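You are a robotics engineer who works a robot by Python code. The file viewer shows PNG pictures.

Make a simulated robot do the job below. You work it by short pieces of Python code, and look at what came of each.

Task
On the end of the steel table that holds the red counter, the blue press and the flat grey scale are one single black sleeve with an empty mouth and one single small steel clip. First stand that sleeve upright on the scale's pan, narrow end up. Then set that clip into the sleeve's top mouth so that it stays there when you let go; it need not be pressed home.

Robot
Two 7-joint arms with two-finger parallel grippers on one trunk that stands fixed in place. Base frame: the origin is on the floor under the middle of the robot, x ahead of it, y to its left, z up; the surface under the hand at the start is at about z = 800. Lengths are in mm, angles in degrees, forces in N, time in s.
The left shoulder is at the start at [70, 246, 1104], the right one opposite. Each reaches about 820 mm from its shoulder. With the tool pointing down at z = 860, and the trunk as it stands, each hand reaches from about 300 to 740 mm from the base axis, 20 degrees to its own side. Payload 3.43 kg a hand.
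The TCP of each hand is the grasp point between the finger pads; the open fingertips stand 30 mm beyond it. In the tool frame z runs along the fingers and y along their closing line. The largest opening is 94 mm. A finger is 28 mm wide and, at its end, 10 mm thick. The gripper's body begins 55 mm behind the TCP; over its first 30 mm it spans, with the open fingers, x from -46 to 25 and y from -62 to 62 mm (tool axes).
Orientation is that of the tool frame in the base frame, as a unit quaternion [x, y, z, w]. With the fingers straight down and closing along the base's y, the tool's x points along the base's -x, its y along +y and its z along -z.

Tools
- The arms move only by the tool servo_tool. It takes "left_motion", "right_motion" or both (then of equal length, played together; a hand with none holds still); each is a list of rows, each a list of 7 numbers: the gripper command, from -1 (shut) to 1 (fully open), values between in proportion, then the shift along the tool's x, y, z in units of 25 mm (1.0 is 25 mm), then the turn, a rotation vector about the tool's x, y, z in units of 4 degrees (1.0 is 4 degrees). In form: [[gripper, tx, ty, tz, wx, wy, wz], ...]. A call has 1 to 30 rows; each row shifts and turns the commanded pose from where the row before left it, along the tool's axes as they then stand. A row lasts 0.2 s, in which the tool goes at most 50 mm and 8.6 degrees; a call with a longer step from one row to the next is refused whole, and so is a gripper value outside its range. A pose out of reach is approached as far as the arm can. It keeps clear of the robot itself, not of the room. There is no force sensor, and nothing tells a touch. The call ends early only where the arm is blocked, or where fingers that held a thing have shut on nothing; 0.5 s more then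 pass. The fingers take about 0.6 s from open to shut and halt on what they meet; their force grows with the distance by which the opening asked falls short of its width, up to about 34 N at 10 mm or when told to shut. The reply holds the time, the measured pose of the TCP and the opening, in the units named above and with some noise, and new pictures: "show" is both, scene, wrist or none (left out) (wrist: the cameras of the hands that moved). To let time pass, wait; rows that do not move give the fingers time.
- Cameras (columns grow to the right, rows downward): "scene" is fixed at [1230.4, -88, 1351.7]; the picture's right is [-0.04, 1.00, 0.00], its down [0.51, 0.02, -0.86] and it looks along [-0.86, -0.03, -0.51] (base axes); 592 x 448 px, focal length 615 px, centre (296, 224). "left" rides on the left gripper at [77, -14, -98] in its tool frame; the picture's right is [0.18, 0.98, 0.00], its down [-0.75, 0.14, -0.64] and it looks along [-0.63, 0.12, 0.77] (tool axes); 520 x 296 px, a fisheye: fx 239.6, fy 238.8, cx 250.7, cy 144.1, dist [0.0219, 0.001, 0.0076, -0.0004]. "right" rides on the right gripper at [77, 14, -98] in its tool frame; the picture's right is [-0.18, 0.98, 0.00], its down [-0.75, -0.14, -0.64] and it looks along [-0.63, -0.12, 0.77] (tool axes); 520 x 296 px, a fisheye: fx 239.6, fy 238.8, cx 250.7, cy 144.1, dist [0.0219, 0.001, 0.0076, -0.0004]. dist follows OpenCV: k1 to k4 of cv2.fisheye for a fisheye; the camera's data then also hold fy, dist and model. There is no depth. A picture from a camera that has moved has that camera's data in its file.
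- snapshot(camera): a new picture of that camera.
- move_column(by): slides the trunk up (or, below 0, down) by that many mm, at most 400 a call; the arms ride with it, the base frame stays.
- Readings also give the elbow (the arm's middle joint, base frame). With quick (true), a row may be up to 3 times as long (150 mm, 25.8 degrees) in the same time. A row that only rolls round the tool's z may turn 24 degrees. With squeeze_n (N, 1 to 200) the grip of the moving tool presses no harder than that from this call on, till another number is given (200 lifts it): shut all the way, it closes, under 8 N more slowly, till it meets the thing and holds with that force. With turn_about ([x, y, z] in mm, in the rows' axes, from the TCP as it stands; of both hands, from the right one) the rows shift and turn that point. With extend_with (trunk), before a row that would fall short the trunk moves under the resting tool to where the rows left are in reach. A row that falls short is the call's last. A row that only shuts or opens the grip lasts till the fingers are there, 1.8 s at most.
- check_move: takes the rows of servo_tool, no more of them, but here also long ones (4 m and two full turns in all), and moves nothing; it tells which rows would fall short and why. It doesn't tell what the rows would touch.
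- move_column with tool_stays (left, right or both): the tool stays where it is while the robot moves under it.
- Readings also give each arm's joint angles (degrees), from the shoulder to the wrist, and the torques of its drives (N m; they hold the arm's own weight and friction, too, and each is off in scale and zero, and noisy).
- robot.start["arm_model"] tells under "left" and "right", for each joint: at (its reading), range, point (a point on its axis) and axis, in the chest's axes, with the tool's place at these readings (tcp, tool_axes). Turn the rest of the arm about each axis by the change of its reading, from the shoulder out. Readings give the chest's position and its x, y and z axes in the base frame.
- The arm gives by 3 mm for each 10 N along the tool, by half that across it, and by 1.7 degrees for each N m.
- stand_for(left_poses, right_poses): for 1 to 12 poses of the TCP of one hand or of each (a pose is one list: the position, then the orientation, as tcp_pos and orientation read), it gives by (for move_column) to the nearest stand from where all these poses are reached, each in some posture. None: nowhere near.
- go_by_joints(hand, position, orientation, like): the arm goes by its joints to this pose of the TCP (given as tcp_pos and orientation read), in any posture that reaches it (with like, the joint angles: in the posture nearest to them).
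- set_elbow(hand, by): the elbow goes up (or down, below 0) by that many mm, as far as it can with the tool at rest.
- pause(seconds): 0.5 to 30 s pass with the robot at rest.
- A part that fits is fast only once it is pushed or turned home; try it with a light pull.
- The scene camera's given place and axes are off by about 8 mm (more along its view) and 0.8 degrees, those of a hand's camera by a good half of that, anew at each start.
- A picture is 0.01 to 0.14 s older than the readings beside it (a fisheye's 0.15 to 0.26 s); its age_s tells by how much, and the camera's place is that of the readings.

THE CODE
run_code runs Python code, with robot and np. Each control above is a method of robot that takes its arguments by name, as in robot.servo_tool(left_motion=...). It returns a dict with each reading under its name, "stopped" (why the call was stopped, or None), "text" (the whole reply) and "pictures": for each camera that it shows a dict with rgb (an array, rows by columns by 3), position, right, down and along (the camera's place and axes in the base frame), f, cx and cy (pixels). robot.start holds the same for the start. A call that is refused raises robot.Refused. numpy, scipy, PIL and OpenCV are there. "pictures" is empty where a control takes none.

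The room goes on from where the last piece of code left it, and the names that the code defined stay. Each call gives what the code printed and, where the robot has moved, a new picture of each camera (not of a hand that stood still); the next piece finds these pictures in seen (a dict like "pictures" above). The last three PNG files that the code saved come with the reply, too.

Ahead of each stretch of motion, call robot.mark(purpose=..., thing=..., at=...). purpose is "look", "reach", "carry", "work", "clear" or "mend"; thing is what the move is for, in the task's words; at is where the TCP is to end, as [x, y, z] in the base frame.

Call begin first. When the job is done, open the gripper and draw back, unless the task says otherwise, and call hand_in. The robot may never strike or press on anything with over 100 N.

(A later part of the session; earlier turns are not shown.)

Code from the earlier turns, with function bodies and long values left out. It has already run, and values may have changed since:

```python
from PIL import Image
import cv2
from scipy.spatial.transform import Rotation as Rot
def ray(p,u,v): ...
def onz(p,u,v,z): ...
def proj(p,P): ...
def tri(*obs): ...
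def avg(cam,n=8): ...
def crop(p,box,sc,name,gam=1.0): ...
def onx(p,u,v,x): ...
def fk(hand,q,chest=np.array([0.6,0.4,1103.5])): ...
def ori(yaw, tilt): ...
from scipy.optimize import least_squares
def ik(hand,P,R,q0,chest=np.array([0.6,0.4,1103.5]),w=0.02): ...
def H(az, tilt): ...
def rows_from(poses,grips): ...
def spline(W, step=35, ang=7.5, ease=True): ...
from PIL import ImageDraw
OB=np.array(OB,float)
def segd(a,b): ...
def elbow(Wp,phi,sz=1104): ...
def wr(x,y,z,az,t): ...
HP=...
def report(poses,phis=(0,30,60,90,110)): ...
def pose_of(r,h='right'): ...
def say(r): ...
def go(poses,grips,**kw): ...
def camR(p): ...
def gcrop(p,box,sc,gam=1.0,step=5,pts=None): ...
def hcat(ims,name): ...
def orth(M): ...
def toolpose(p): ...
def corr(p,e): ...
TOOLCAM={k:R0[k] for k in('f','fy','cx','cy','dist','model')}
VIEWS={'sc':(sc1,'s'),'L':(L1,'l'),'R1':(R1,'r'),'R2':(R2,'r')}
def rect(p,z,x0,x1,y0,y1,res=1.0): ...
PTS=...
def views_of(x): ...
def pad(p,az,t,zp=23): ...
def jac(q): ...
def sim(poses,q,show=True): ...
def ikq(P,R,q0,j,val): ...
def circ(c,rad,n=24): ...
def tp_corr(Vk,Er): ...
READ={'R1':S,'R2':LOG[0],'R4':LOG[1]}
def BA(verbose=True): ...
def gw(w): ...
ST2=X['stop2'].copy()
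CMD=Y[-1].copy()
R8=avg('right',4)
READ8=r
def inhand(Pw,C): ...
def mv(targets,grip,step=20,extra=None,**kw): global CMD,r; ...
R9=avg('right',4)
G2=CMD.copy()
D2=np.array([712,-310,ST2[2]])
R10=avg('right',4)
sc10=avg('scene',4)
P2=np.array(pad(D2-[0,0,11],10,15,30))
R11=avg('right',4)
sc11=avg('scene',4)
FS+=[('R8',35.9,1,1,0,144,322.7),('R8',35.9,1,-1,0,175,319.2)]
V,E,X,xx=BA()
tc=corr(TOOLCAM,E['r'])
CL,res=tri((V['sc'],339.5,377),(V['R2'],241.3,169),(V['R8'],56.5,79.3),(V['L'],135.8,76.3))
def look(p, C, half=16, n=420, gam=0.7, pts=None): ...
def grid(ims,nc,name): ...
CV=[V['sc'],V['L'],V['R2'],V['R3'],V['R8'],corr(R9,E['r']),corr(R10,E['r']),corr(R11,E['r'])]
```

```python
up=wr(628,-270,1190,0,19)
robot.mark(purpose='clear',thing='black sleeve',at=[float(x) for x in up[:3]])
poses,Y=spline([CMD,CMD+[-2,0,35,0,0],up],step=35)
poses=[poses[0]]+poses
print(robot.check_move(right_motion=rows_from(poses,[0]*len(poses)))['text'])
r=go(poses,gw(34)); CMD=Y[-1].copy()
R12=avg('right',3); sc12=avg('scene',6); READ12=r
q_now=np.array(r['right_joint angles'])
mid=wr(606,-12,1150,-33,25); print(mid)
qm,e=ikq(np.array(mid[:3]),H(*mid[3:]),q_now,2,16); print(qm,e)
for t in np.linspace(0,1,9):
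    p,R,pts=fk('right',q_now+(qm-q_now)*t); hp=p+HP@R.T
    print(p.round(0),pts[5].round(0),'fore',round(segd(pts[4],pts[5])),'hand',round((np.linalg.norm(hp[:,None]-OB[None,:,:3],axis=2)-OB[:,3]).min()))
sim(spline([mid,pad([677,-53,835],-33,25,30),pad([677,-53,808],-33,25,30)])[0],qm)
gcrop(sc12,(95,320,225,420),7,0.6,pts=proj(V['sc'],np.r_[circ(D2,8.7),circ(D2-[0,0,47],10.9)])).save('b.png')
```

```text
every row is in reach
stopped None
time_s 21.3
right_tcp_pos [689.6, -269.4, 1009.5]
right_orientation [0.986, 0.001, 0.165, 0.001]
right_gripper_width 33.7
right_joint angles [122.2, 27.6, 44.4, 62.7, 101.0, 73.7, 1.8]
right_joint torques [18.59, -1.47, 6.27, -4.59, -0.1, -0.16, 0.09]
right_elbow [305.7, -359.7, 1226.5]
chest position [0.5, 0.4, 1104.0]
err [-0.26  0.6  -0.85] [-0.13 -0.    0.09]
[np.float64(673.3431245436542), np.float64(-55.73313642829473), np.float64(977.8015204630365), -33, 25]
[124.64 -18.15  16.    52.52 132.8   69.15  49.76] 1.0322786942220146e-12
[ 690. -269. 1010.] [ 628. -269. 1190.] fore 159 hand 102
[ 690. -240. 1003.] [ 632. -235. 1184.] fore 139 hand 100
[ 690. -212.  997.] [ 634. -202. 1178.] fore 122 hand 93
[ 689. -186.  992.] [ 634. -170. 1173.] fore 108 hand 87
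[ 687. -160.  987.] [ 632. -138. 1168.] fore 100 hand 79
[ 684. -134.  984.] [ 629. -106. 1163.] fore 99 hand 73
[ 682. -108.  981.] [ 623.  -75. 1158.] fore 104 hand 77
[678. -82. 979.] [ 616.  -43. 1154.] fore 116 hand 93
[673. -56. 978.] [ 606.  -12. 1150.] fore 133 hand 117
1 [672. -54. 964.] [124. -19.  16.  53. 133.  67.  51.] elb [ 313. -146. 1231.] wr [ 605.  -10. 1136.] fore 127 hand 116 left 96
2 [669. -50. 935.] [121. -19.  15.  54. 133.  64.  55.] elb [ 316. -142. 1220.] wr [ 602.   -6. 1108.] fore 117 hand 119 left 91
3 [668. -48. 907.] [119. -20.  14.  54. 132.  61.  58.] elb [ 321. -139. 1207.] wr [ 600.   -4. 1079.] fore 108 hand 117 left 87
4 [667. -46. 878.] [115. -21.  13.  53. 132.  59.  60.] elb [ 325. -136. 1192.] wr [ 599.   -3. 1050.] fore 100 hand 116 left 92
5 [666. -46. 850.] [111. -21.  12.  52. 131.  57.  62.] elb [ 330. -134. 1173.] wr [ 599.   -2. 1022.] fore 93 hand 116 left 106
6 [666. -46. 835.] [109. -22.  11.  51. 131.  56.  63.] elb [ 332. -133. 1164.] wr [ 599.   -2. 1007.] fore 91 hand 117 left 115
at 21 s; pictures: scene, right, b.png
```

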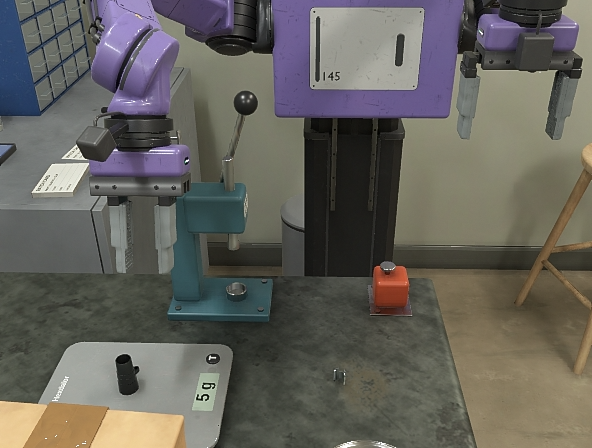

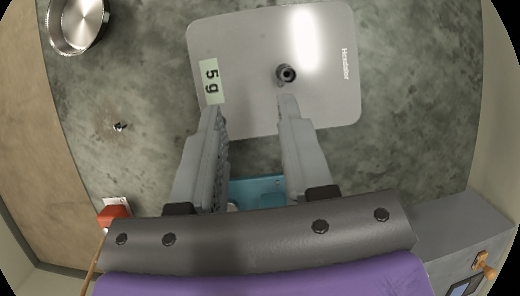

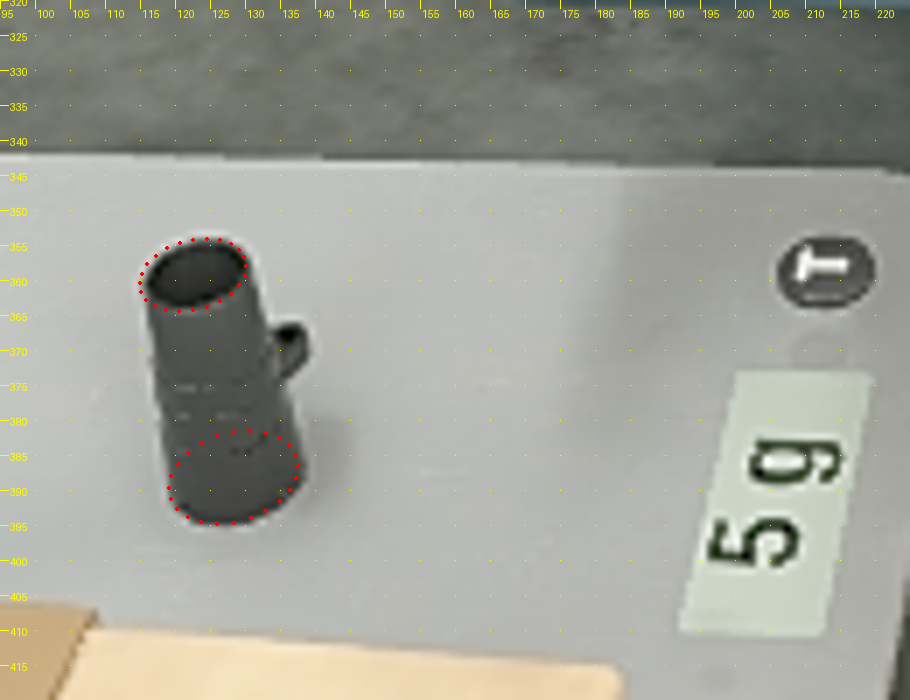

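```python
robot.mark(purpose='reach',thing='steel clip',at=[float(x) for x in pad([677,-53,835],-33,25,30)[:3]])
poses,Y=spline([CMD,wr(630,-170,1208,-14,22),wr(618,-60,1195,-28,24)],step=42); sim(poses,r['right_joint angles'])
print(robot.check_move(right_motion=rows_from(poses,[0]*len(poses)))['text'])
r=go(poses,gw(34)); CMD=Y[-1].copy()
R13=avg('right',3)
mid=wr(604,-8,1130,-33,25)
qm,e=ikq(np.array(mid[:3]),H(*mid[3:]),np.array(r['right_joint angles']),2,15); print(qm,e)
r=robot.go_by_joints(hand='right',position=[float(x) for x in mid[:3]],orientation=[float(x) for x in Rot.from_matrix(H(*mid[3:])).as_quat()],like=[float(x) for x in qm]); say(r); CMD=np.array(mid,float)
R14=avg('right',4); print(toolpose(R14)[0]-CMD[:3])
grid([look(corr(p,E['r']),CL,n=400) for p in (R12,R13,R14)],3,'a.png')
```

```text
1 [ 693. -254. 1017.] [122.  25.  44.  62. 101.  74.   6.] elb [ 311. -350. 1231.] wr [ 629. -250. 1196.] fore 153 hand 109 left 332
2 [ 698. -220. 1028.] [123.  20.  44.  60. 100.  75.  15.] elb [ 317. -325. 1237.] wr [ 631. -209. 1205.] fore 140 hand 114 left 292
3 [ 699. -184. 1032.] [123.  14.  44.  58.  99.  76.  24.] elb [ 322. -297. 1240.] wr [ 630. -166. 1208.] fore 128 hand 105 left 249
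4 [ 697. -148. 1031.] [122.   9.  44.  56.  98.  78.  33.] elb [ 327. -269. 1240.] wr [ 627. -123. 1206.] fore 120 hand 95 left 206
5 [ 690. -113. 1026.] [122.   3.  43.  54.  98.  80.  41.] elb [ 329. -241. 1237.] wr [ 621.  -80. 1200.] fore 117 hand 95 left 164
6 [ 686.  -96. 1021.] [121.   0.  43.  53.  98.  81.  44.] elb [ 330. -228. 1234.] wr [ 618.  -60. 1195.] fore 117 hand 100 left 143
every row is in reach
stopped None
time_s 23.1
right_tcp_pos [684.5, -96.2, 1020.0]
right_orientation [0.949, -0.236, 0.201, 0.051]
right_gripper_width 33.7
right_joint angles [121.4, -0.2, 41.7, 53.1, 99.2, 80.7, 44.4]
right_joint torques [19.47, 3.49, 4.17, -6.49, -0.39, -0.27, 0.05]
right_elbow [331.0, -227.2, 1236.2]
chest position [0.7, -1.2, 1104.7]
err [-1.73  0.08 -1.43] [-0.07  0.1   0.05]
[123.24 -19.23  15.    53.27 133.82  66.65  51.84] 4.218551182790854e-12
stopped None
time_s 24.5
right_tcp_pos [671.7, -50.8, 957.3]
right_orientation [0.936, -0.277, 0.207, 0.063]
right_gripper_width 33.7
right_joint angles [122.5, -18.0, 17.6, 52.7, 129.9, 67.9, 52.7]
right_joint torques [17.59, 4.48, -0.23, -7.4, -0.39, -0.02, 0.07]
right_elbow [314.9, -149.2, 1224.6]
chest position [0.1, -0.5, 1104.3]
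[-0.64  0.17 -0.55]
at 25 s; pictures: scene, right, a.png
```

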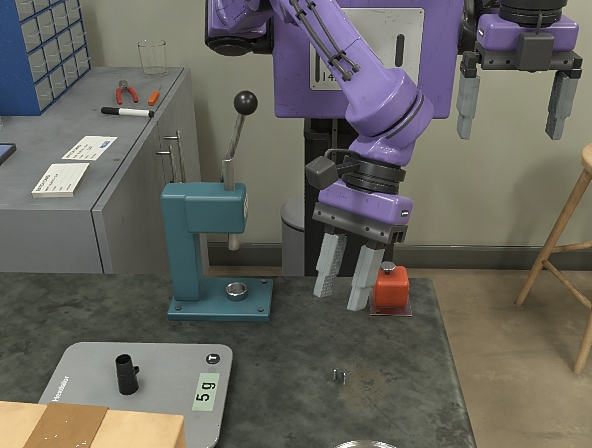

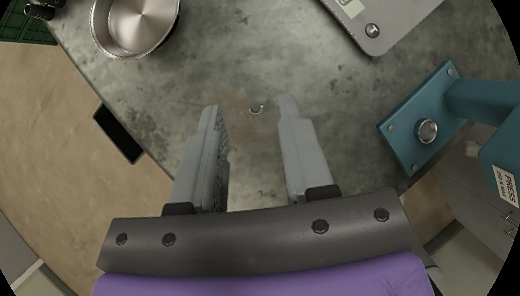

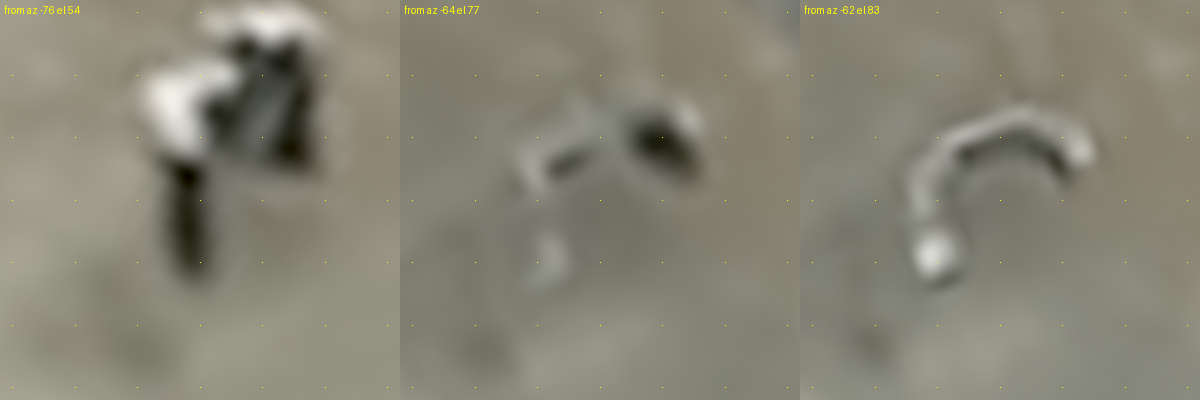

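```python
mv([pad([679,-53.5,830],-31,25,30)],gw(28),step=38)
R15=avg('right',10); sc15=avg('scene',6); READ15=r; print(toolpose(R15)[0]-CMD[:3])
def camat(p,C):
    q=dict(p); R=H(*C[3:]); q['position']=np.array(C[:3])+R@tc['position']
    for k in('right','down','along'): q[k]=R@tc[k]
    return q
C15=CMD.copy(); v15=camat(R15,C15)
hcat([gcrop(R15,(232,92,272,132),20,0.8),gcrop(sc15,(315,345,365,395),16,0.7)],'a.png')
crop(R15,(0,0,520,296),3,'b.png')
```

```text
stopped None
time_s 26.0
right_tcp_pos [666.8, -48.3, 856.5]
right_orientation [0.94, -0.261, 0.21, 0.059]
right_gripper_width 27.5
right_joint angles [110.5, -14.7, 24.0, 53.2, 114.1, 60.2, 64.7]
right_joint torques [19.24, 2.58, 1.49, -6.73, -0.38, -0.19, 0.02]
right_elbow [337.8, -161.7, 1177.1]
chest position [0.2, 0.2, 1104.4]
err [-1.33 -1.33 -0.69] [-0.17 -0.14 -0.05]
[-0.77 -1.16  0.21]
at 26 s; pictures: scene, right, a.png, b.png
```

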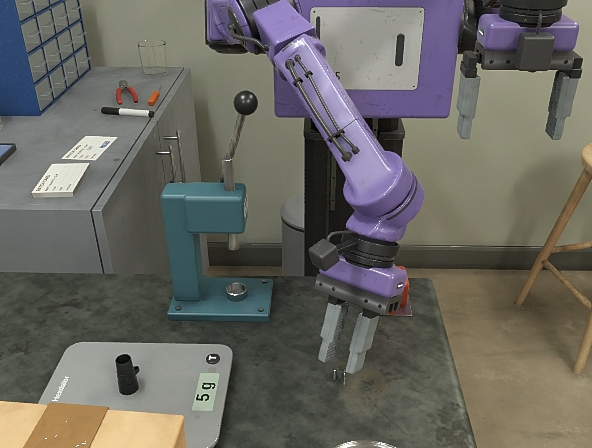

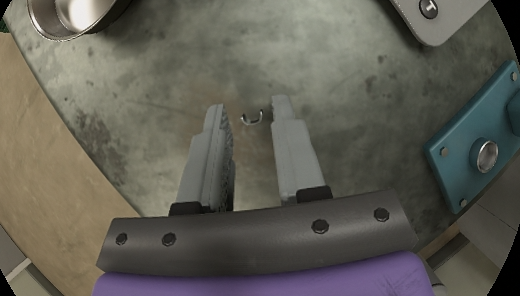

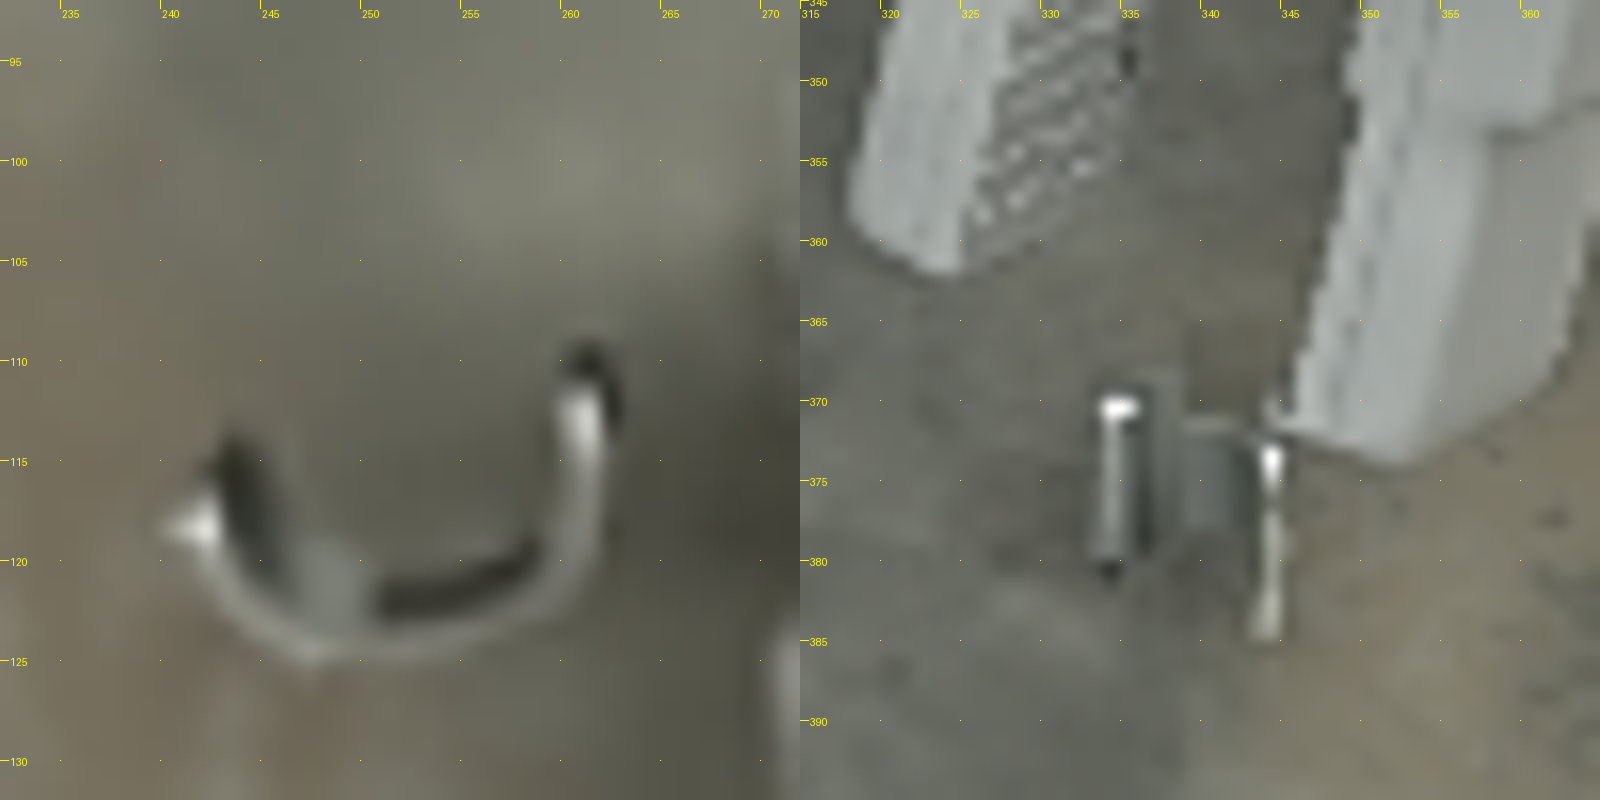

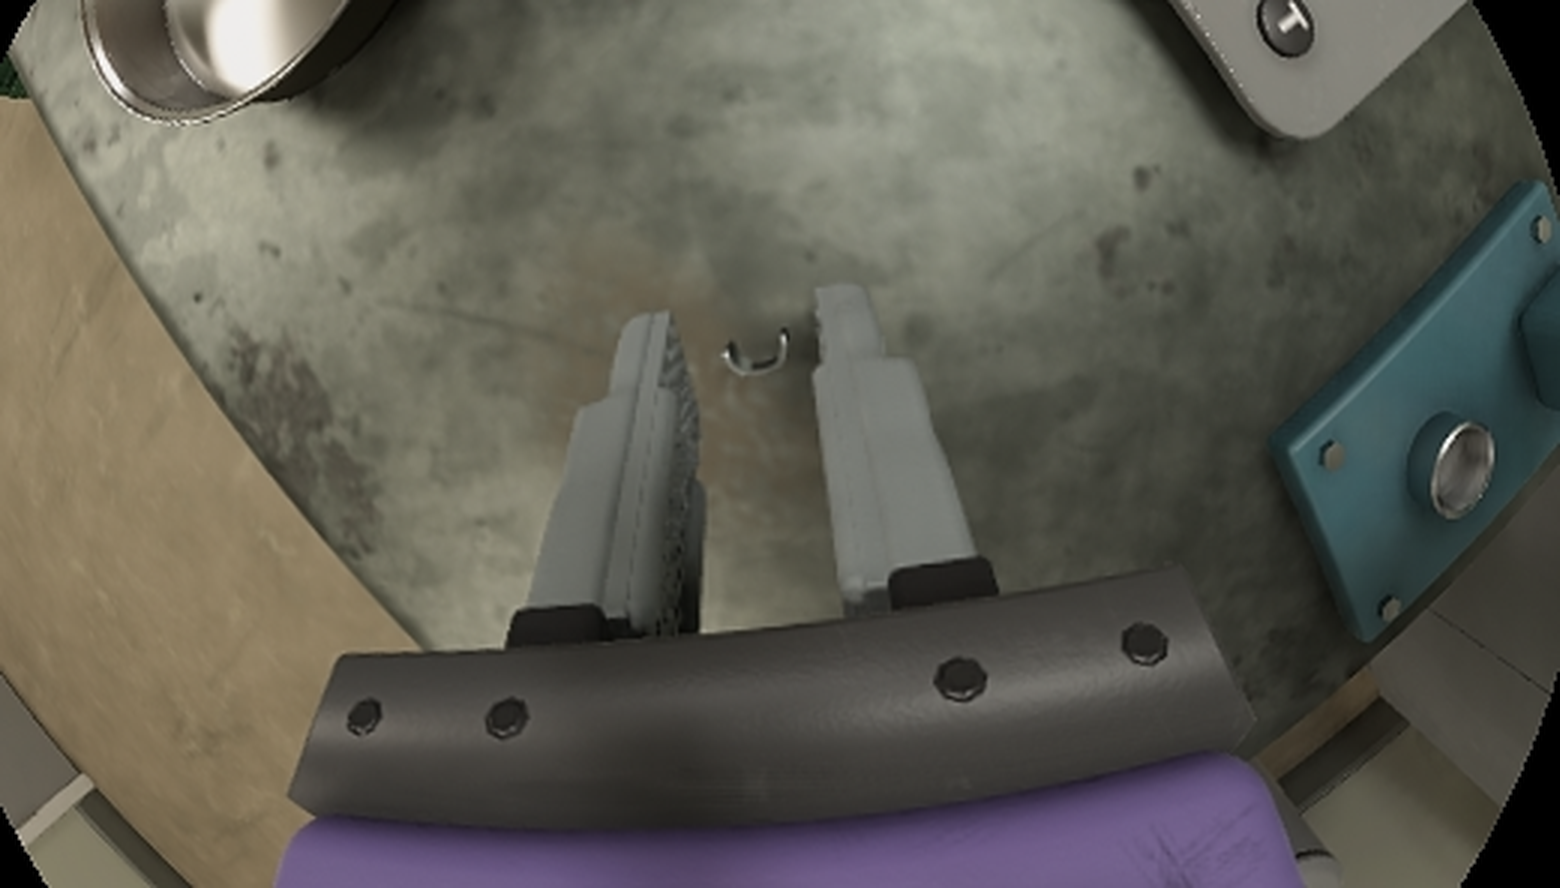

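```python
VIEWS['R15']=(R15,'r'); READ['R15']=READ15
for n,uv in {'b2':(1333,455),'b3':(1541,228),'b1':(1391,608),'ring':(1463,470),'tare':(1286,23)}.items(): PTS[n]['R15']=(uv[0]/3,uv[1]/3)
FS+=[('R15',27.5,1,1,0,324.7,362.2),('R15',27.5,1,-1,8.5,352.7,374.3)]
V,E,X,xx=BA(); tc=corr(TOOLCAM,E['r']); v15=camat(R15,C15)
print('true tool',tp_corr(V['R15'],E['r'])[0]-C15[:3])
for vv in (v15,V['R15']):
    for z,a,b in [(799.2,(243.5,114.2),(261.5,109.5)),(817,(241.8,117.7),(261,111.8))]:
        A,B=onz(vv,*a,z),onz(vv,*b,z); d=A-B; print(z,A,B,(A+B)/2,np.linalg.norm(d),np.degrees(np.arctan2(d[1],d[0]))-90)
    print('back',onz(vv,253.5,123.7,813))
A,B=onz(V['sc'],344.1,384.8,799.2),onz(V['sc'],334.4,381,799.2); d=A-B; print('scene',A,B,(A+B)/2,np.linalg.norm(d),np.degrees(np.arctan2(d[1],d[0]))-90)
print('tops',tri((V['sc'],334.7,370.5),(V['R15'],261,112.5)),tri((V['sc'],344.5,374),(V['R15'],241.8,118.3)))
```

```text
r [-2.52 -4.74 -2.57  0.42  0.83  0.05] s [  0.11  -6.97 -19.33   0.17   0.2    0.48] l [ 2.01 -1.11  3.29  0.07  0.22  0.56] a,b,zt [ 13.71   0.97 799.35]
{'prior': (0.58, 1.85), 'FH': (0.7, 1.25), 'FS': (0.6, 1.2), 'read': (0.71, 2.23), 'sc': (0.54, 1.12), 'L': (0.37, 0.85), 'R1': (0.52, 1.05), 'R2': (0.97, 3.16), 'R3': (0.59, 1.57), 'R4': (0.73, 1.95), 'R7': (0.62, 1.43), 'R8': (0.36, 0.67), 'R15': (0.47, 0.83), 'tab': (0.0, 0.0)}
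{'b1': [487.1, -162.3, 816.9], 'b2': [554.9, -162.5, 816.6], 'b3': [554.4, -280.2, 815.7], 'ring': [520.6, -200.0, 825.1], 'tare': [660.0, -214.6, 818.4], 'knob': [510.7, 18.6, 863.2], 'ram': [520.4, -200.0, 1034.7], 'stop': [610.4, -132.7, 846.6], 'd1': [684.9, -226.5, 817.9], 'd2': [685.0, -202.3, 817.5], 'd3': [744.8, -202.6, 817.2], 'd4': [745.0, -227.1, 817.5], 'stop2': [650.0, -277.5, 864.4]}
true tool [-0.81 -0.72 -0.29]
799.2 [682.96 -46.55 799.2 ] [676.95 -59.39 799.2 ] [679.96 -52.97 799.2 ] 14.180599903747884 -25.092584905014576
817 [682.64 -46.92 817.  ] [677.31 -59.71 817.  ] [679.98 -53.32 817.  ] 13.854715441489672 -22.598241633945264
back [673.84 -49.78 813.  ]
799.2 [682.41 -47.45 799.2 ] [676.41 -60.27 799.2 ] [679.41 -53.86 799.2 ] 14.162744439812993 -25.08845957198109
817 [682.01 -47.78 817.  ] [676.7  -60.55 817.  ] [679.36 -54.16 817.  ] 13.835110771390875 -22.595604209839237
back [673.25 -50.65 813.  ]
scene [681.96 -47.68 799.2 ] [675.74 -59.69 799.2 ] [678.85 -53.69 799.2 ] 13.523499243957511 -27.37087587967317
tops (array([676.37, -60.07, 817.77]), [np.float64(0.25), np.float64(0.25)]) (array([681.73, -47.7 , 817.45]), [np.float64(0.11), np.float64(0.11)])
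at 26 s; pictures: none, as the robot has not moved
```

```python
GC=np.array(pad([679.6,-53.0,809.9],-25,25,30))
sim(spline([CMD,GC],step=12)[0],r['right_joint angles'])
robot.mark(purpose='reach',thing='steel clip',at=[float(x) for x in GC[:3]])
mv([GC],gw(23),step=12)
R16=avg('right',8); sc16=avg('scene',6); print(toolpose(R16)[0]-CMD[:3])
v16=camat(R16,CMD); Rh=H(*CMD[3:]); tip=CMD[:3]+30*Rh[:,2]
ends=[tip+s*7*Rh[:,1]+[0,0,dz] for s in(-1,1) for dz in (8,-10.3)]
hcat([gcrop(R16,(222,92,282,142),15,0.8,pts=proj(v16,ends)),gcrop(sc16,(315,350,365,400),15,0.7)],'a.png')
```

```text
1 [668. -47. 852.] [110. -14.  24.  53. 114.  59.  64.] elb [ 340. -163. 1174.] wr [ 598.   -8. 1024.] fore 71 hand 116 left 108
2 [668. -47. 842.] [109. -14.  24.  54. 113.  56.  63.] elb [ 342. -166. 1171.] wr [ 596.  -12. 1014.] fore 66 hand 115 left 117
3 [668. -48. 837.] [109. -13.  25.  55. 113.  55.  62.] elb [ 343. -167. 1169.] wr [ 595.  -14. 1009.] fore 63 hand 114 left 121
stopped None
time_s 27.0
right_tcp_pos [668.0, -47.6, 837.1]
right_orientation [0.952, -0.213, 0.213, 0.049]
right_gripper_width 21.5
right_joint angles [108.5, -13.6, 24.6, 54.2, 112.8, 55.5, 62.4]
right_joint torques [18.18, 3.1, 2.45, -6.69, -0.37, -0.17, -0.04]
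right_elbow [343.9, -168.6, 1166.1]
chest position [0.4, 0.1, 1104.4]
err [-0.11  0.04  0.01] [-0.24 -0.17 -0.26]
[-0.52  1.08 -0.35]
at 27 s; pictures: scene, right, a.png
```

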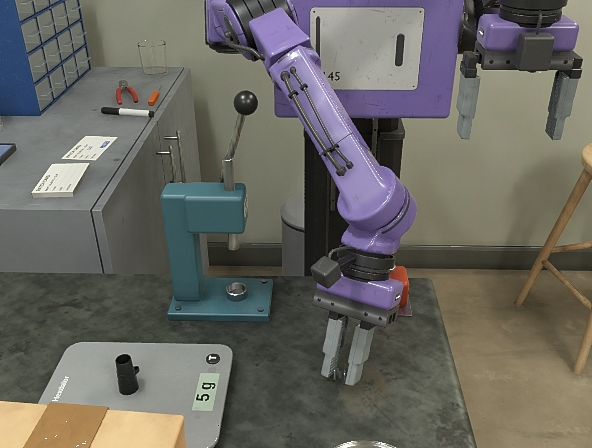

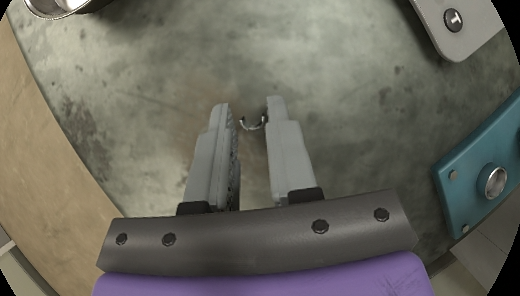

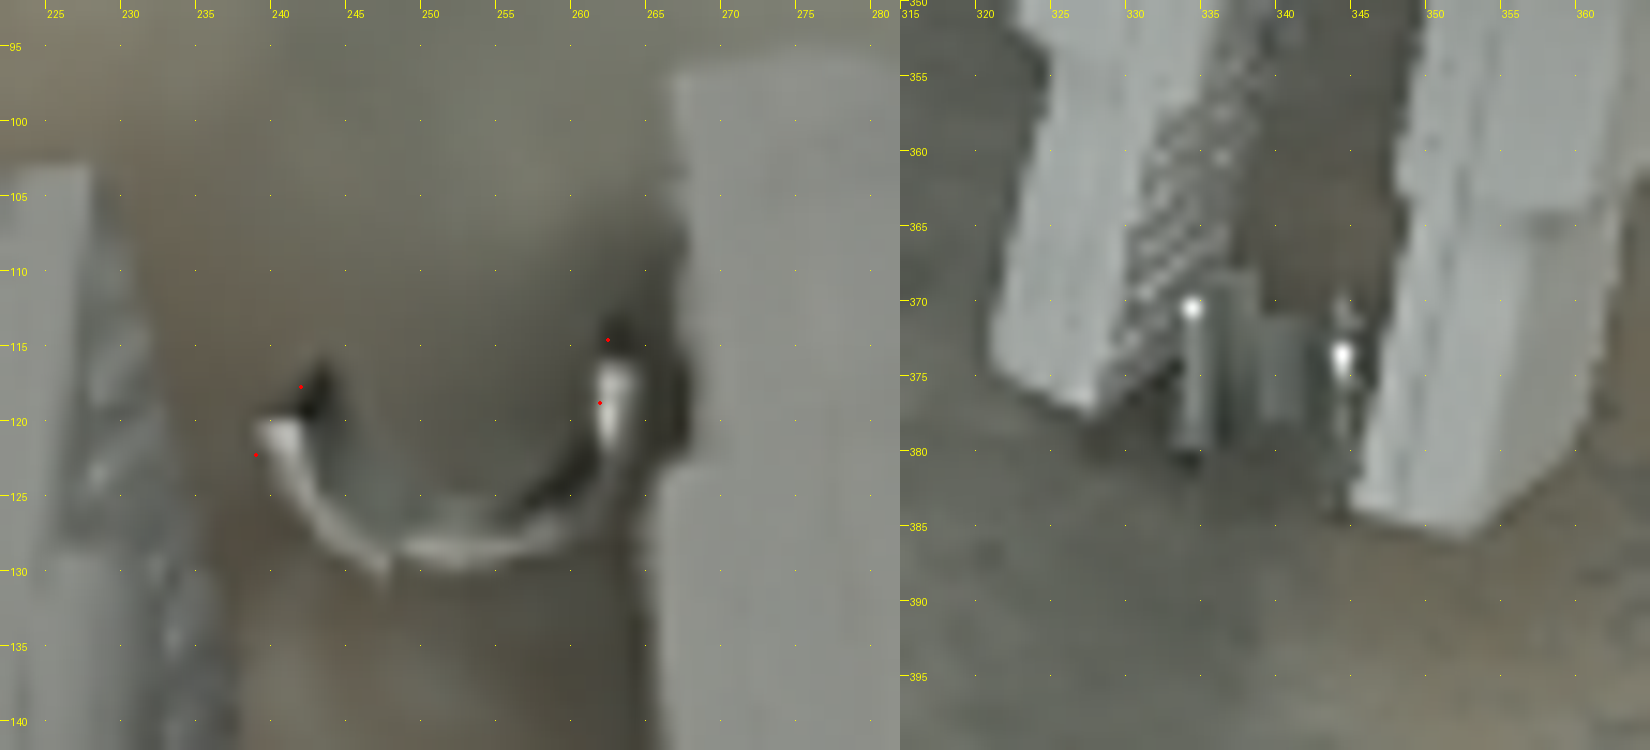

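```python
T=CMD.copy(); T[:3]+=0.6*Rh[:,1]
mv([T],-1,extra=[-1],squeeze_n=3); GC=CMD.copy()
R17=avg('right',6); sc17=avg('scene',4)
v16=camat(R16,T-np.r_[0.6*Rh[:,1],0,0]); ep=proj(v16,ends)
hcat([gcrop(R17,(222,92,282,142),14,0.8,pts=ep),gcrop(sc17,(315,350,365,400),14,0.7)],'a.png')
if 11<r['right_gripper_width']<18:
    robot.mark(purpose='carry',thing='steel clip',at=[float(x) for x in pad(D2+[0,0,3],20,25,30)[:3]])
    mv([CMD+[0,0,8,0,0]],-1,step=8)
    R18=avg('right',6); sc18=avg('scene',4)
    hcat([gcrop(R18,(222,92,282,142),14,0.8,pts=ep),gcrop(sc18,(315,350,365,400),14,0.7)],'b.png')
```

```text
stopped None
time_s 28.4
right_tcp_pos [667.8, -48.3, 837.8]
right_orientation [0.953, -0.211, 0.213, 0.05]
right_gripper_width 13.8
right_joint angles [108.8, -13.3, 24.7, 54.6, 112.6, 55.2, 62.5]
right_joint torques [18.88, 3.51, 1.93, -6.99, -0.29, -0.03, -0.07]
right_elbow [344.5, -168.2, 1168.9]
chest position [0.3, 0.2, 1104.4]
err [-0.06 -0.11  0.71] [-0.39 -0.11 -0.04]
stopped None
time_s 29.2
right_tcp_pos [668.7, -48.0, 843.4]
right_orientation [0.953, -0.211, 0.213, 0.049]
right_gripper_width 13.8
right_joint angles [109.7, -13.1, 25.1, 55.0, 112.7, 55.9, 62.0]
right_joint torques [18.93, 3.81, 1.51, -6.67, -0.29, -0.04, -0.05]
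right_elbow [342.5, -167.8, 1175.0]
chest position [0.3, 0.1, 1104.4]
err [ 0.84  0.19 -1.69] [-0.28 -0.13 -0.01]
at 29 s; pictures: scene, right, a.png, b.png
```

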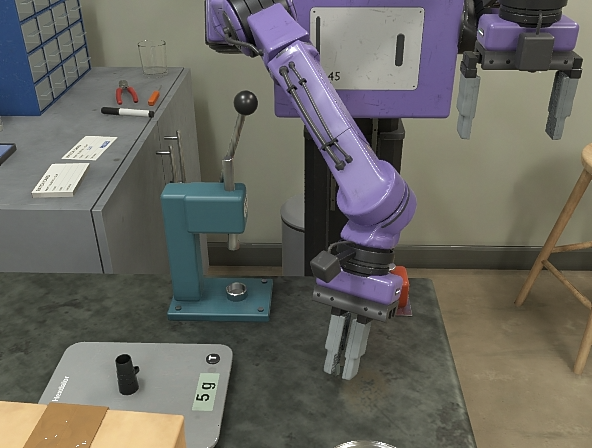

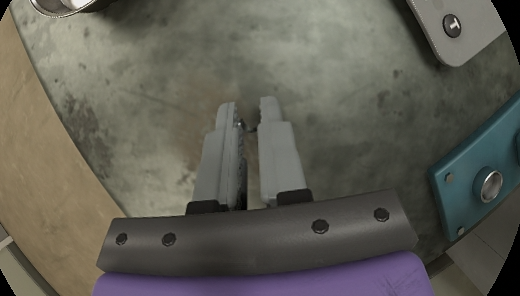

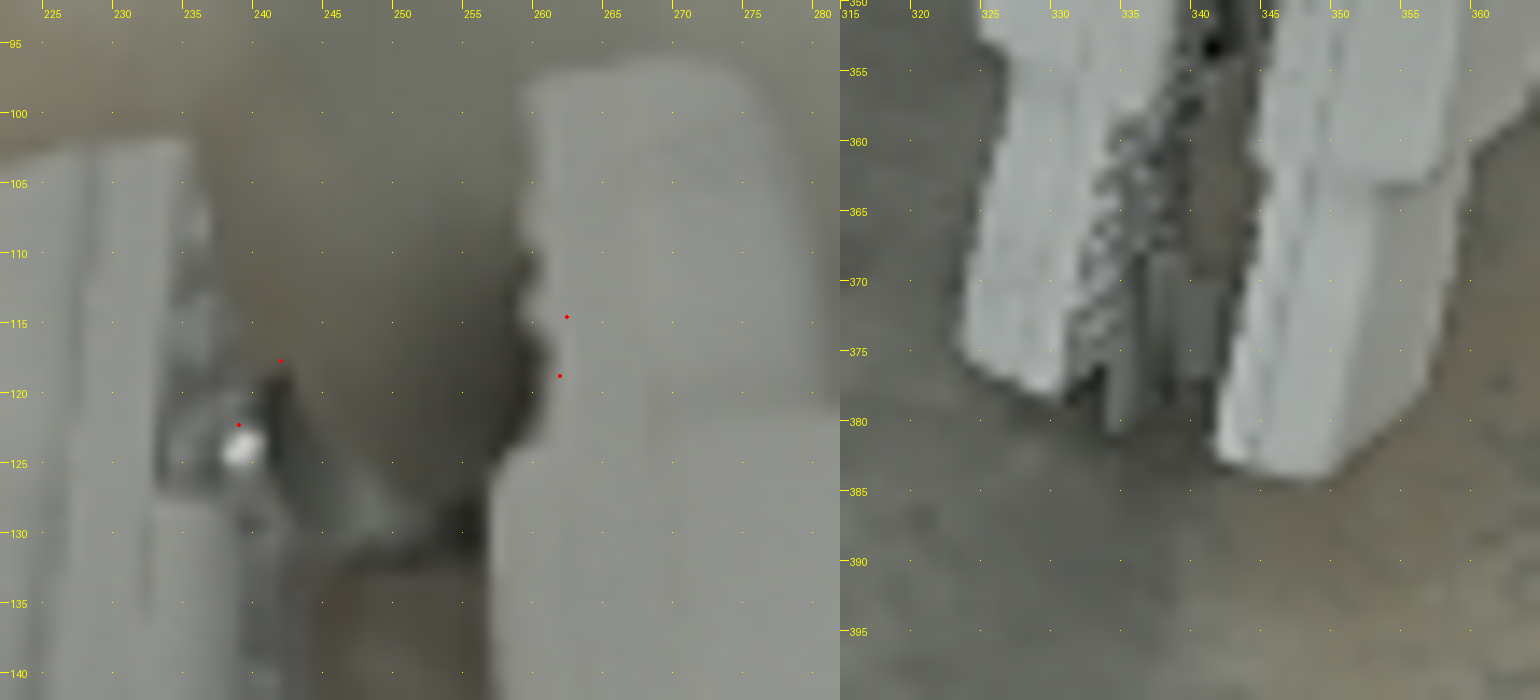

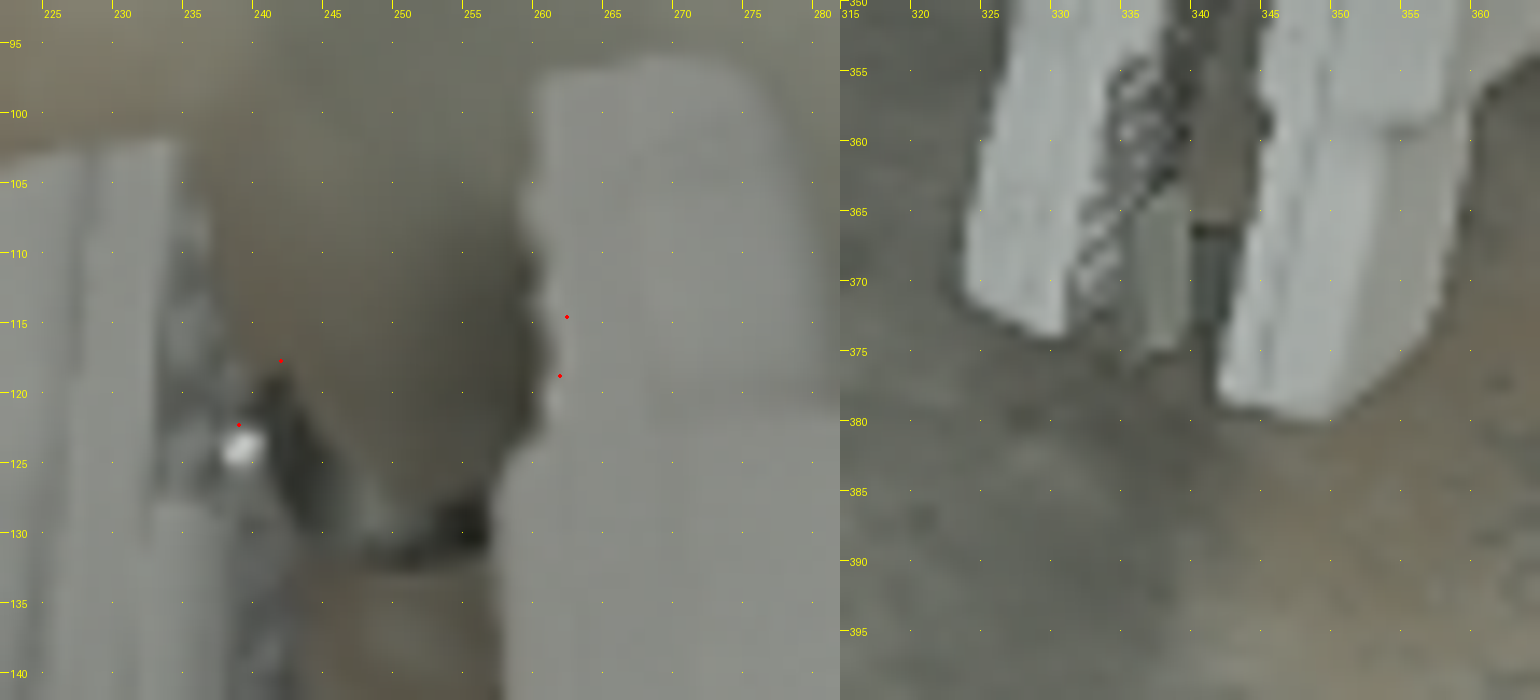

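```python
SL=onz(V['sc'],122.9,359.0,864.4); print(SL)
AZ=23; fw=np.array([np.cos(np.radians(AZ)),np.sin(np.radians(AZ)),0]); lf=np.array([-fw[1],fw[0],0])
HV=np.array(pad(np.array([712,-310,881.5])+1.5*fw,AZ,25,30))
W=[CMD,wr(598,-14,1100,-25,25),wr(608,-55,1185,-19,25),wr(620,-170,1210,-3,25),wr(624,-305,1170,15,25),HV+[0,0,25,0,0],HV]
poses,Y=spline(W,step=26); print(len(poses)); sim(poses,r['right_joint angles'])
ck=robot.check_move(right_motion=rows_from(poses,[-1]*len(poses)))['text']; print(ck)
if ck.startswith('every'):
    r=go(poses,-1); CMD=Y[-1].copy()
    R19=avg('right',8); sc19=avg('scene',8); print(toolpose(R19)[0]-CMD[:3]); C19=CMD.copy()
    hcat([gcrop(R19,(222,92,282,147),14,0.6,pts=inhand(circ([712,-310,864.4],8),CMD)),gcrop(sc19,(98,325,148,380),14,0.6,pts=proj(V['sc'],circ(SL,8)))],'a.png')
```

```text
[ 711.86 -309.52  864.4 ]
21
1 [668. -48. 858.] [112. -12.  26.  56. 113.  57.  61.] elb [ 340. -171. 1183.] wr [ 595.  -14. 1030.] fore 68 hand 111 left 110
2 [669. -48. 884.] [115. -12.  27.  57. 114.  59.  59.] elb [ 336. -173. 1197.] wr [ 596.  -14. 1056.] fore 76 hand 110 left 100
3 [670. -48. 910.] [117. -11.  28.  58. 114.  61.  57.] elb [ 332. -176. 1210.] wr [ 597.  -14. 1082.] fore 87 hand 111 left 96
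4 [671. -48. 936.] [120. -11.  29.  57. 115.  64.  54.] elb [ 328. -178. 1221.] wr [ 599.  -14. 1108.] fore 98 hand 111 left 98
5 [674. -53. 961.] [122. -10.  29.  57. 115.  66.  50.] elb [ 324. -183. 1232.] wr [ 601.  -20. 1133.] fore 108 hand 106 left 104
6 [678. -62. 985.] [124.  -8.  30.  57. 116.  68.  46.] elb [ 321. -191. 1242.] wr [ 603.  -31. 1157.] fore 116 hand 103 left 114
7 [ 682.  -75. 1007.] [126.  -5.  31.  57. 116.  69.  41.] elb [ 318. -203. 1251.] wr [ 607.  -48. 1179.] fore 123 hand 102 left 130
8 [ 688.  -96. 1021.] [127.  -2.  32.  58. 116.  68.  35.] elb [ 316. -220. 1258.] wr [ 611.  -73. 1193.] fore 125 hand 95 left 154
9 [ 693. -120. 1029.] [128.   2.  32.  60. 116.  67.  29.] elb [ 315. -241. 1262.] wr [ 615. -103. 1202.] fore 125 hand 95 left 184
10 [ 697. -145. 1035.] [128.   6.  33.  61. 116.  65.  22.] elb [ 313. -262. 1264.] wr [ 618. -133. 1207.] fore 128 hand 103 left 215
11 [ 700. -170. 1038.] [129.  11.  33.  62. 116.  64.  16.] elb [ 310. -283. 1264.] wr [ 620. -165. 1210.] fore 133 hand 114 left 247
12 [ 701. -196. 1036.] [129.  15.  34.  64. 116.  63.   9.] elb [ 307. -305. 1262.] wr [ 620. -197. 1208.] fore 138 hand 114 left 278
13 [ 701. -221. 1030.] [128.  19.  34.  65. 116.  62.   3.] elb [ 304. -325. 1258.] wr [ 621. -227. 1202.] fore 145 hand 109 left 308
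14 [ 701. -246. 1021.] [127.  23.  35.  65. 117.  61.  -4.] elb [ 302. -343. 1250.] wr [ 622. -257. 1193.] fore 154 hand 101 left 338
15 [ 701. -269. 1009.] [126.  26.  35.  65. 117.  60. -10.] elb [ 301. -359. 1240.] wr [ 623. -285. 1181.] fore 164 hand 96 left 366
16 [ 702. -289.  993.] [124.  30.  36.  64. 118.  59. -18.] elb [ 301. -373. 1228.] wr [ 625. -311. 1165.] fore 174 hand 87 left 393
17 [ 702. -303.  972.] [121.  32.  37.  63. 118.  58. -24.] elb [ 302. -383. 1214.] wr [ 626. -331. 1144.] fore 181 hand 77 left 413
18 [ 702. -313.  947.] [118.  33.  38.  62. 119.  57. -28.] elb [ 305. -389. 1200.] wr [ 628. -343. 1120.] fore 167 hand 65 left 425
19 [ 702. -314.  922.] [115.  34.  39.  62. 119.  54. -29.] elb [ 309. -390. 1188.] wr [ 628. -346. 1094.] fore 147 hand 55 left 428
20 [ 702. -314.  909.] [113.  34.  39.  62. 120.  52. -28.] elb [ 311. -390. 1182.] wr [ 628. -346. 1081.] fore 138 hand 53 left 428
every row is in reach
stopped None
time_s 33.8
right_tcp_pos [702.5, -314.1, 909.3]
right_orientation [0.957, 0.194, 0.211, -0.043]
right_gripper_width 13.8
right_joint angles [113.5, 33.0, 38.2, 61.4, 120.6, 52.2, -28.2]
right_joint torques [18.69, -2.14, 5.55, -4.33, 0.09, -0.32, -0.02]
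right_elbow [309.2, -388.4, 1181.5]
chest position [0.3, 0.1, 1104.1]
err [0.79 0.27 0.61] [-0.03  0.13 -0.08]
[1.22 0.44 1.54]
at 34 s; pictures: scene, right, a.png
```

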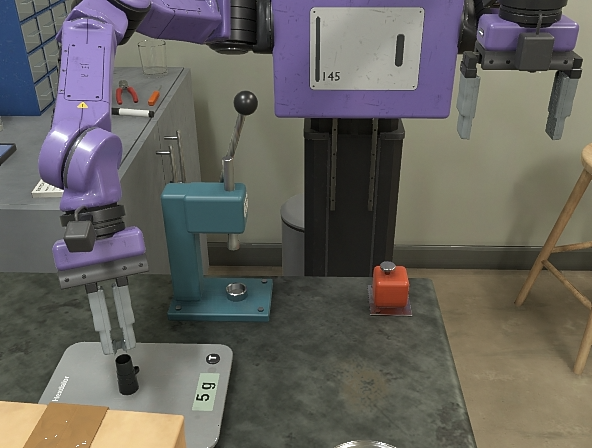

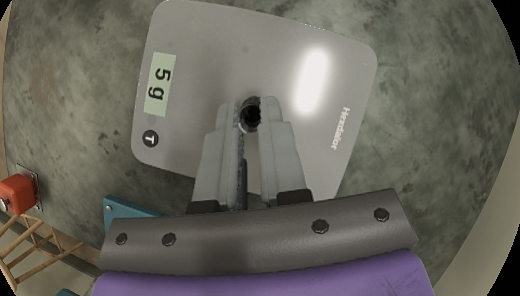

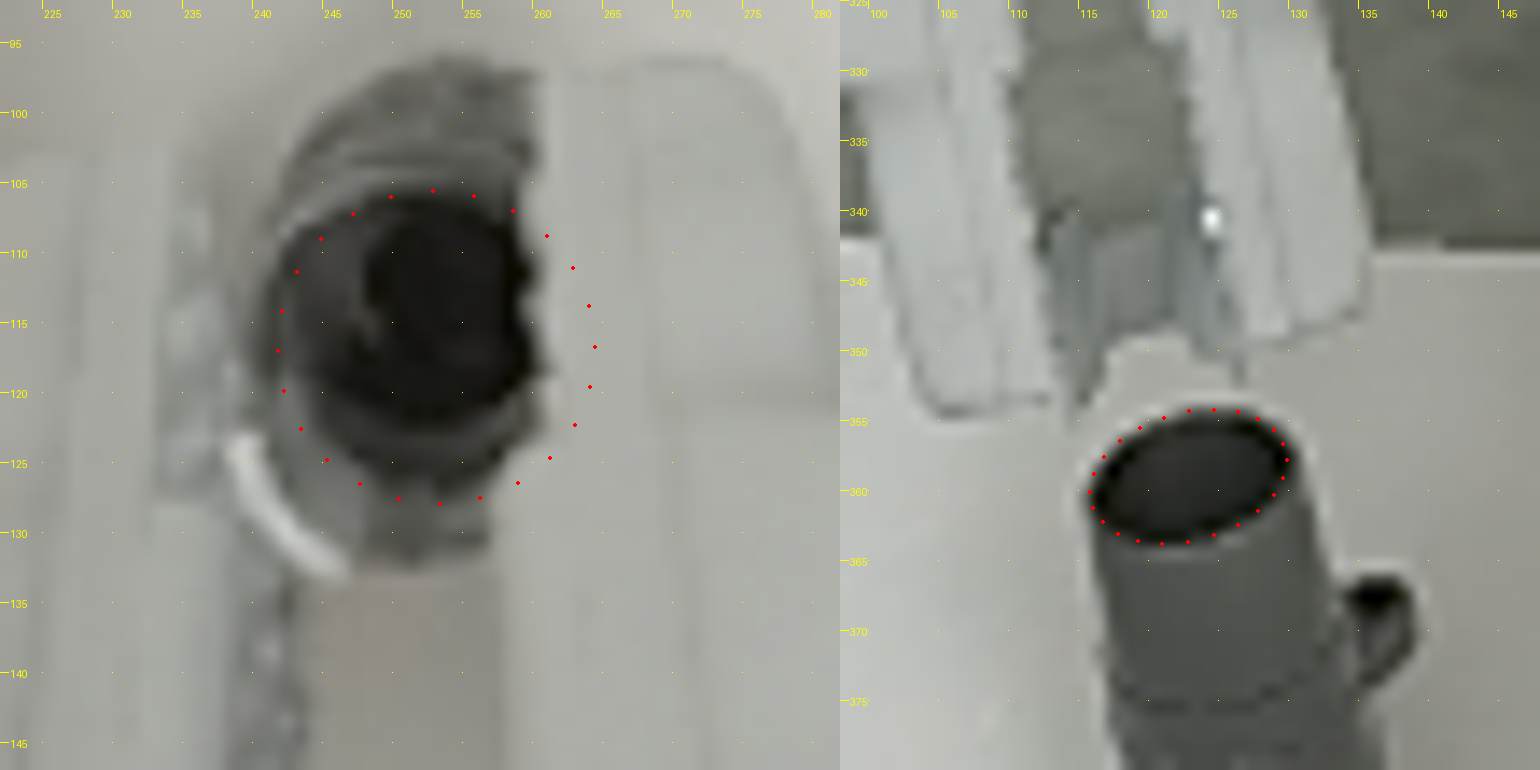

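```python
VIEWS['R19']=(R19,'r'); READ['R19']=r
v19=camat(R19,C19); tip=C19[:3]+30*H(*C19[3:])[:,2]
def fitc(p,uvs,z,rad=None):
    Q=np.array([onz(p,u,v,z)[:2] for u,v in uvs])
    s=least_squares(lambda x:np.linalg.norm(Q-x[:2],axis=1)-(rad or x[2]),[*tip[:2],7]); return np.r_[s.x[:2],z],(rad or s.x[2]),s.fun
zs=864.0; zc=tip[2]-10.4
cs=fitc(v19,[(240.8,115),(242.5,109.7),(246,106.9),(251,105.7),(256,106.2),(258.5,107.4)],zs,8); print(cs)
print(fitc(v19,[(240.8,115),(242.5,109.7),(246,106.9),(251,105.7),(256,106.2),(258.5,107.4)],zs))
cc=fitc(v19,[(242.8,119.5),(244.5,123),(248,126.2),(253,127.2),(257,125.8)],zc,6.4); print(cc)
print('clip-sleeve fw,lf',(cc[0]-cs[0])@fw,(cc[0]-cs[0])@lf,' clip-tip',(cc[0]-tip)@fw,(cc[0]-tip)@lf)
def half(c,rad,n=11): return np.array([c+rad*(np.cos(a)*lf-np.sin(a)*fw) for a in np.linspace(0,np.pi,n)])
off=SL-cs[0]
A,B=onz(V['sc'],114.6,355,zc+0.4),onz(V['sc'],126.5,352.3,zc+0.4); print('scene ends',A,B,np.linalg.norm(A-B),((A+B)/2-SL)@fw,((A+B)/2-SL)@lf)
hcat([gcrop(R19,(232,98,270,138),20,0.55,pts=proj(v19,np.r_[circ(cs[0],8),half(cc[0],6.4),half(cc[0]+[0,0,18.3],6.8)])),gcrop(sc19,(104,330,142,370),20,0.8,pts=proj(V['sc'],np.r_[circ(cs[0],8),half(cc[0],6.8),half(cc[0]+[0,0,18.3],6.8)]+off))],'a.png')
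```

```text
(array([ 711.91, -309.04,  864.  ]), 8, array([-0.11,  0.2 ,  0.03, -0.21, -0.  ,  0.1 ]))
(array([ 711.89, -309.05,  864.  ]), np.float64(8.022801637520411), array([-0.12,  0.21,  0.03, -0.2 , -0.01,  0.09]))
(array([ 712.22, -309.6 ,  871.1 ]), 6.4, array([ 0.05, -0.09,  0.02,  0.06, -0.04]))
clip-sleeve fw,lf 0.06712468032057466 -0.6451064947847945  clip-tip -1.1392328261063862 0.27621403341400863
scene ends [ 712.99 -317.88  871.5 ] [ 708.13 -305.23  871.5 ] 13.559384142555441 -1.988828307476082 -1.364734737437865
at 34 s; pictures: a.png
```

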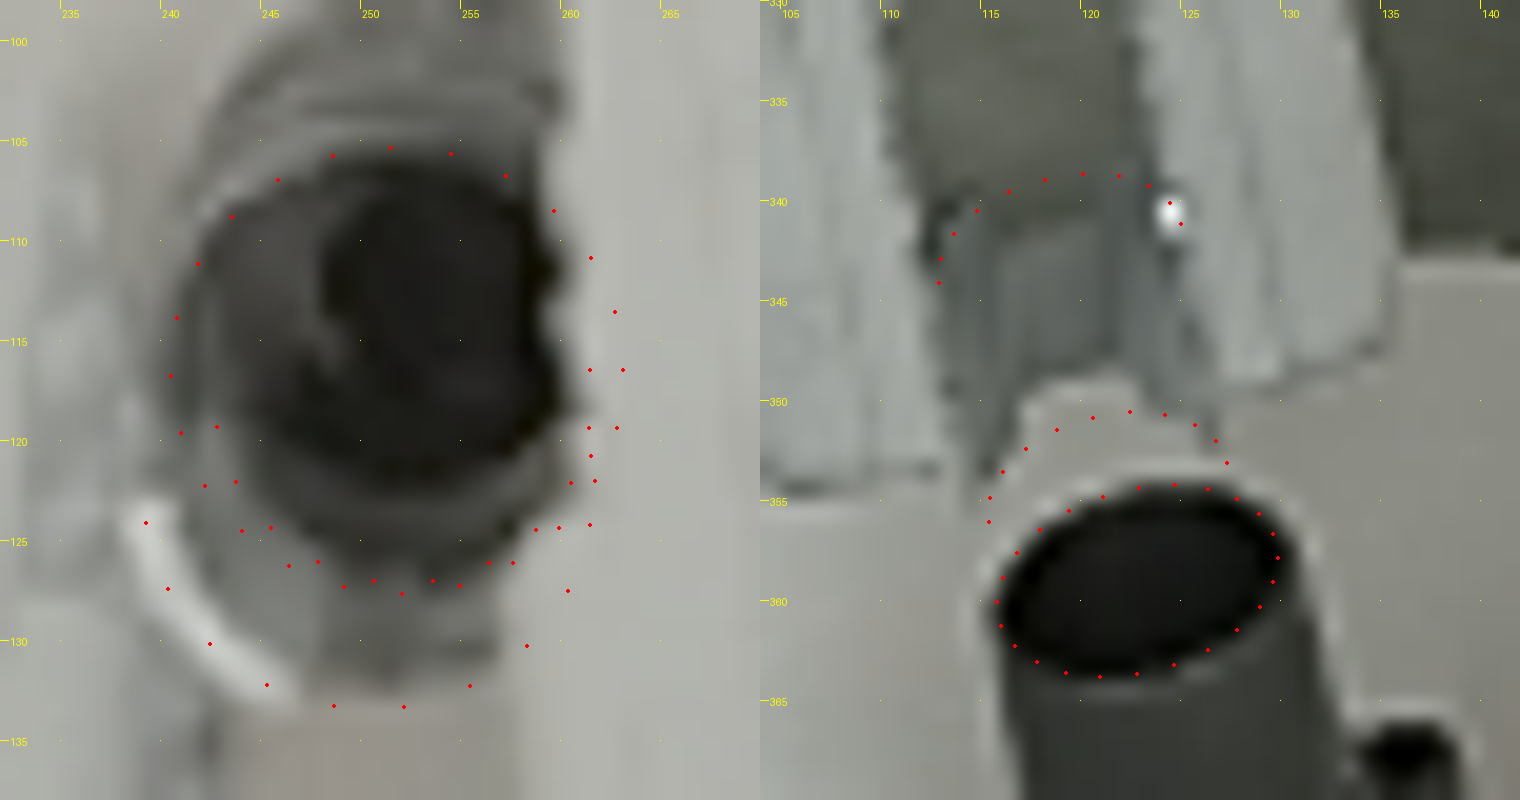

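```python
CCT=cc[0]-tip
def shift(f,l,z,**kw):
    T=CMD.copy(); T[:3]+=f*fw+l*lf+[0,0,z]; return mv([T],-1,step=6,**kw)
def view(name='a.png'):
    global Rk,sk,vk,tip
    Rk=avg('right',8); sk=avg('scene',8); vk=camat(Rk,CMD); tip=CMD[:3]+30*H(*CMD[3:])[:,2]
    s0=cs[0]+[0,0,-1.4]-0.3*fw+0.1*lf; c0=tip+CCT
    hcat([gcrop(Rk,(232,98,270,138),18,0.55,pts=proj(vk,np.r_[circ(s0,8),half(c0,6.4),half(c0+[0,0,18.3],6.8)])),gcrop(sk,(104,335,142,375),18,0.8,pts=proj(V['sc'],np.r_[circ(s0,8),half(c0,6.8),half(c0+[0,0,18.3],6.8)]+SL-s0)),gcrop(sk,(188,368,224,416),6)],name)
shift(0.5,0.85,-7); view()
```

```text
stopped None
time_s 34.7
right_tcp_pos [702.1, -313.4, 902.2]
right_orientation [0.957, 0.194, 0.211, -0.043]
right_gripper_width 13.8
right_joint angles [112.5, 32.9, 38.3, 61.2, 120.7, 51.4, -28.0]
right_joint torques [18.7, -1.33, 5.94, -5.47, 0.07, -0.42, 0.08]
right_elbow [313.4, -390.5, 1181.6]
chest position [0.4, -0.0, 1104.1]
err [ 0.26 -0.01  0.51] [-0.03  0.13 -0.08]
at 35 s; pictures: scene, right, a.png
```

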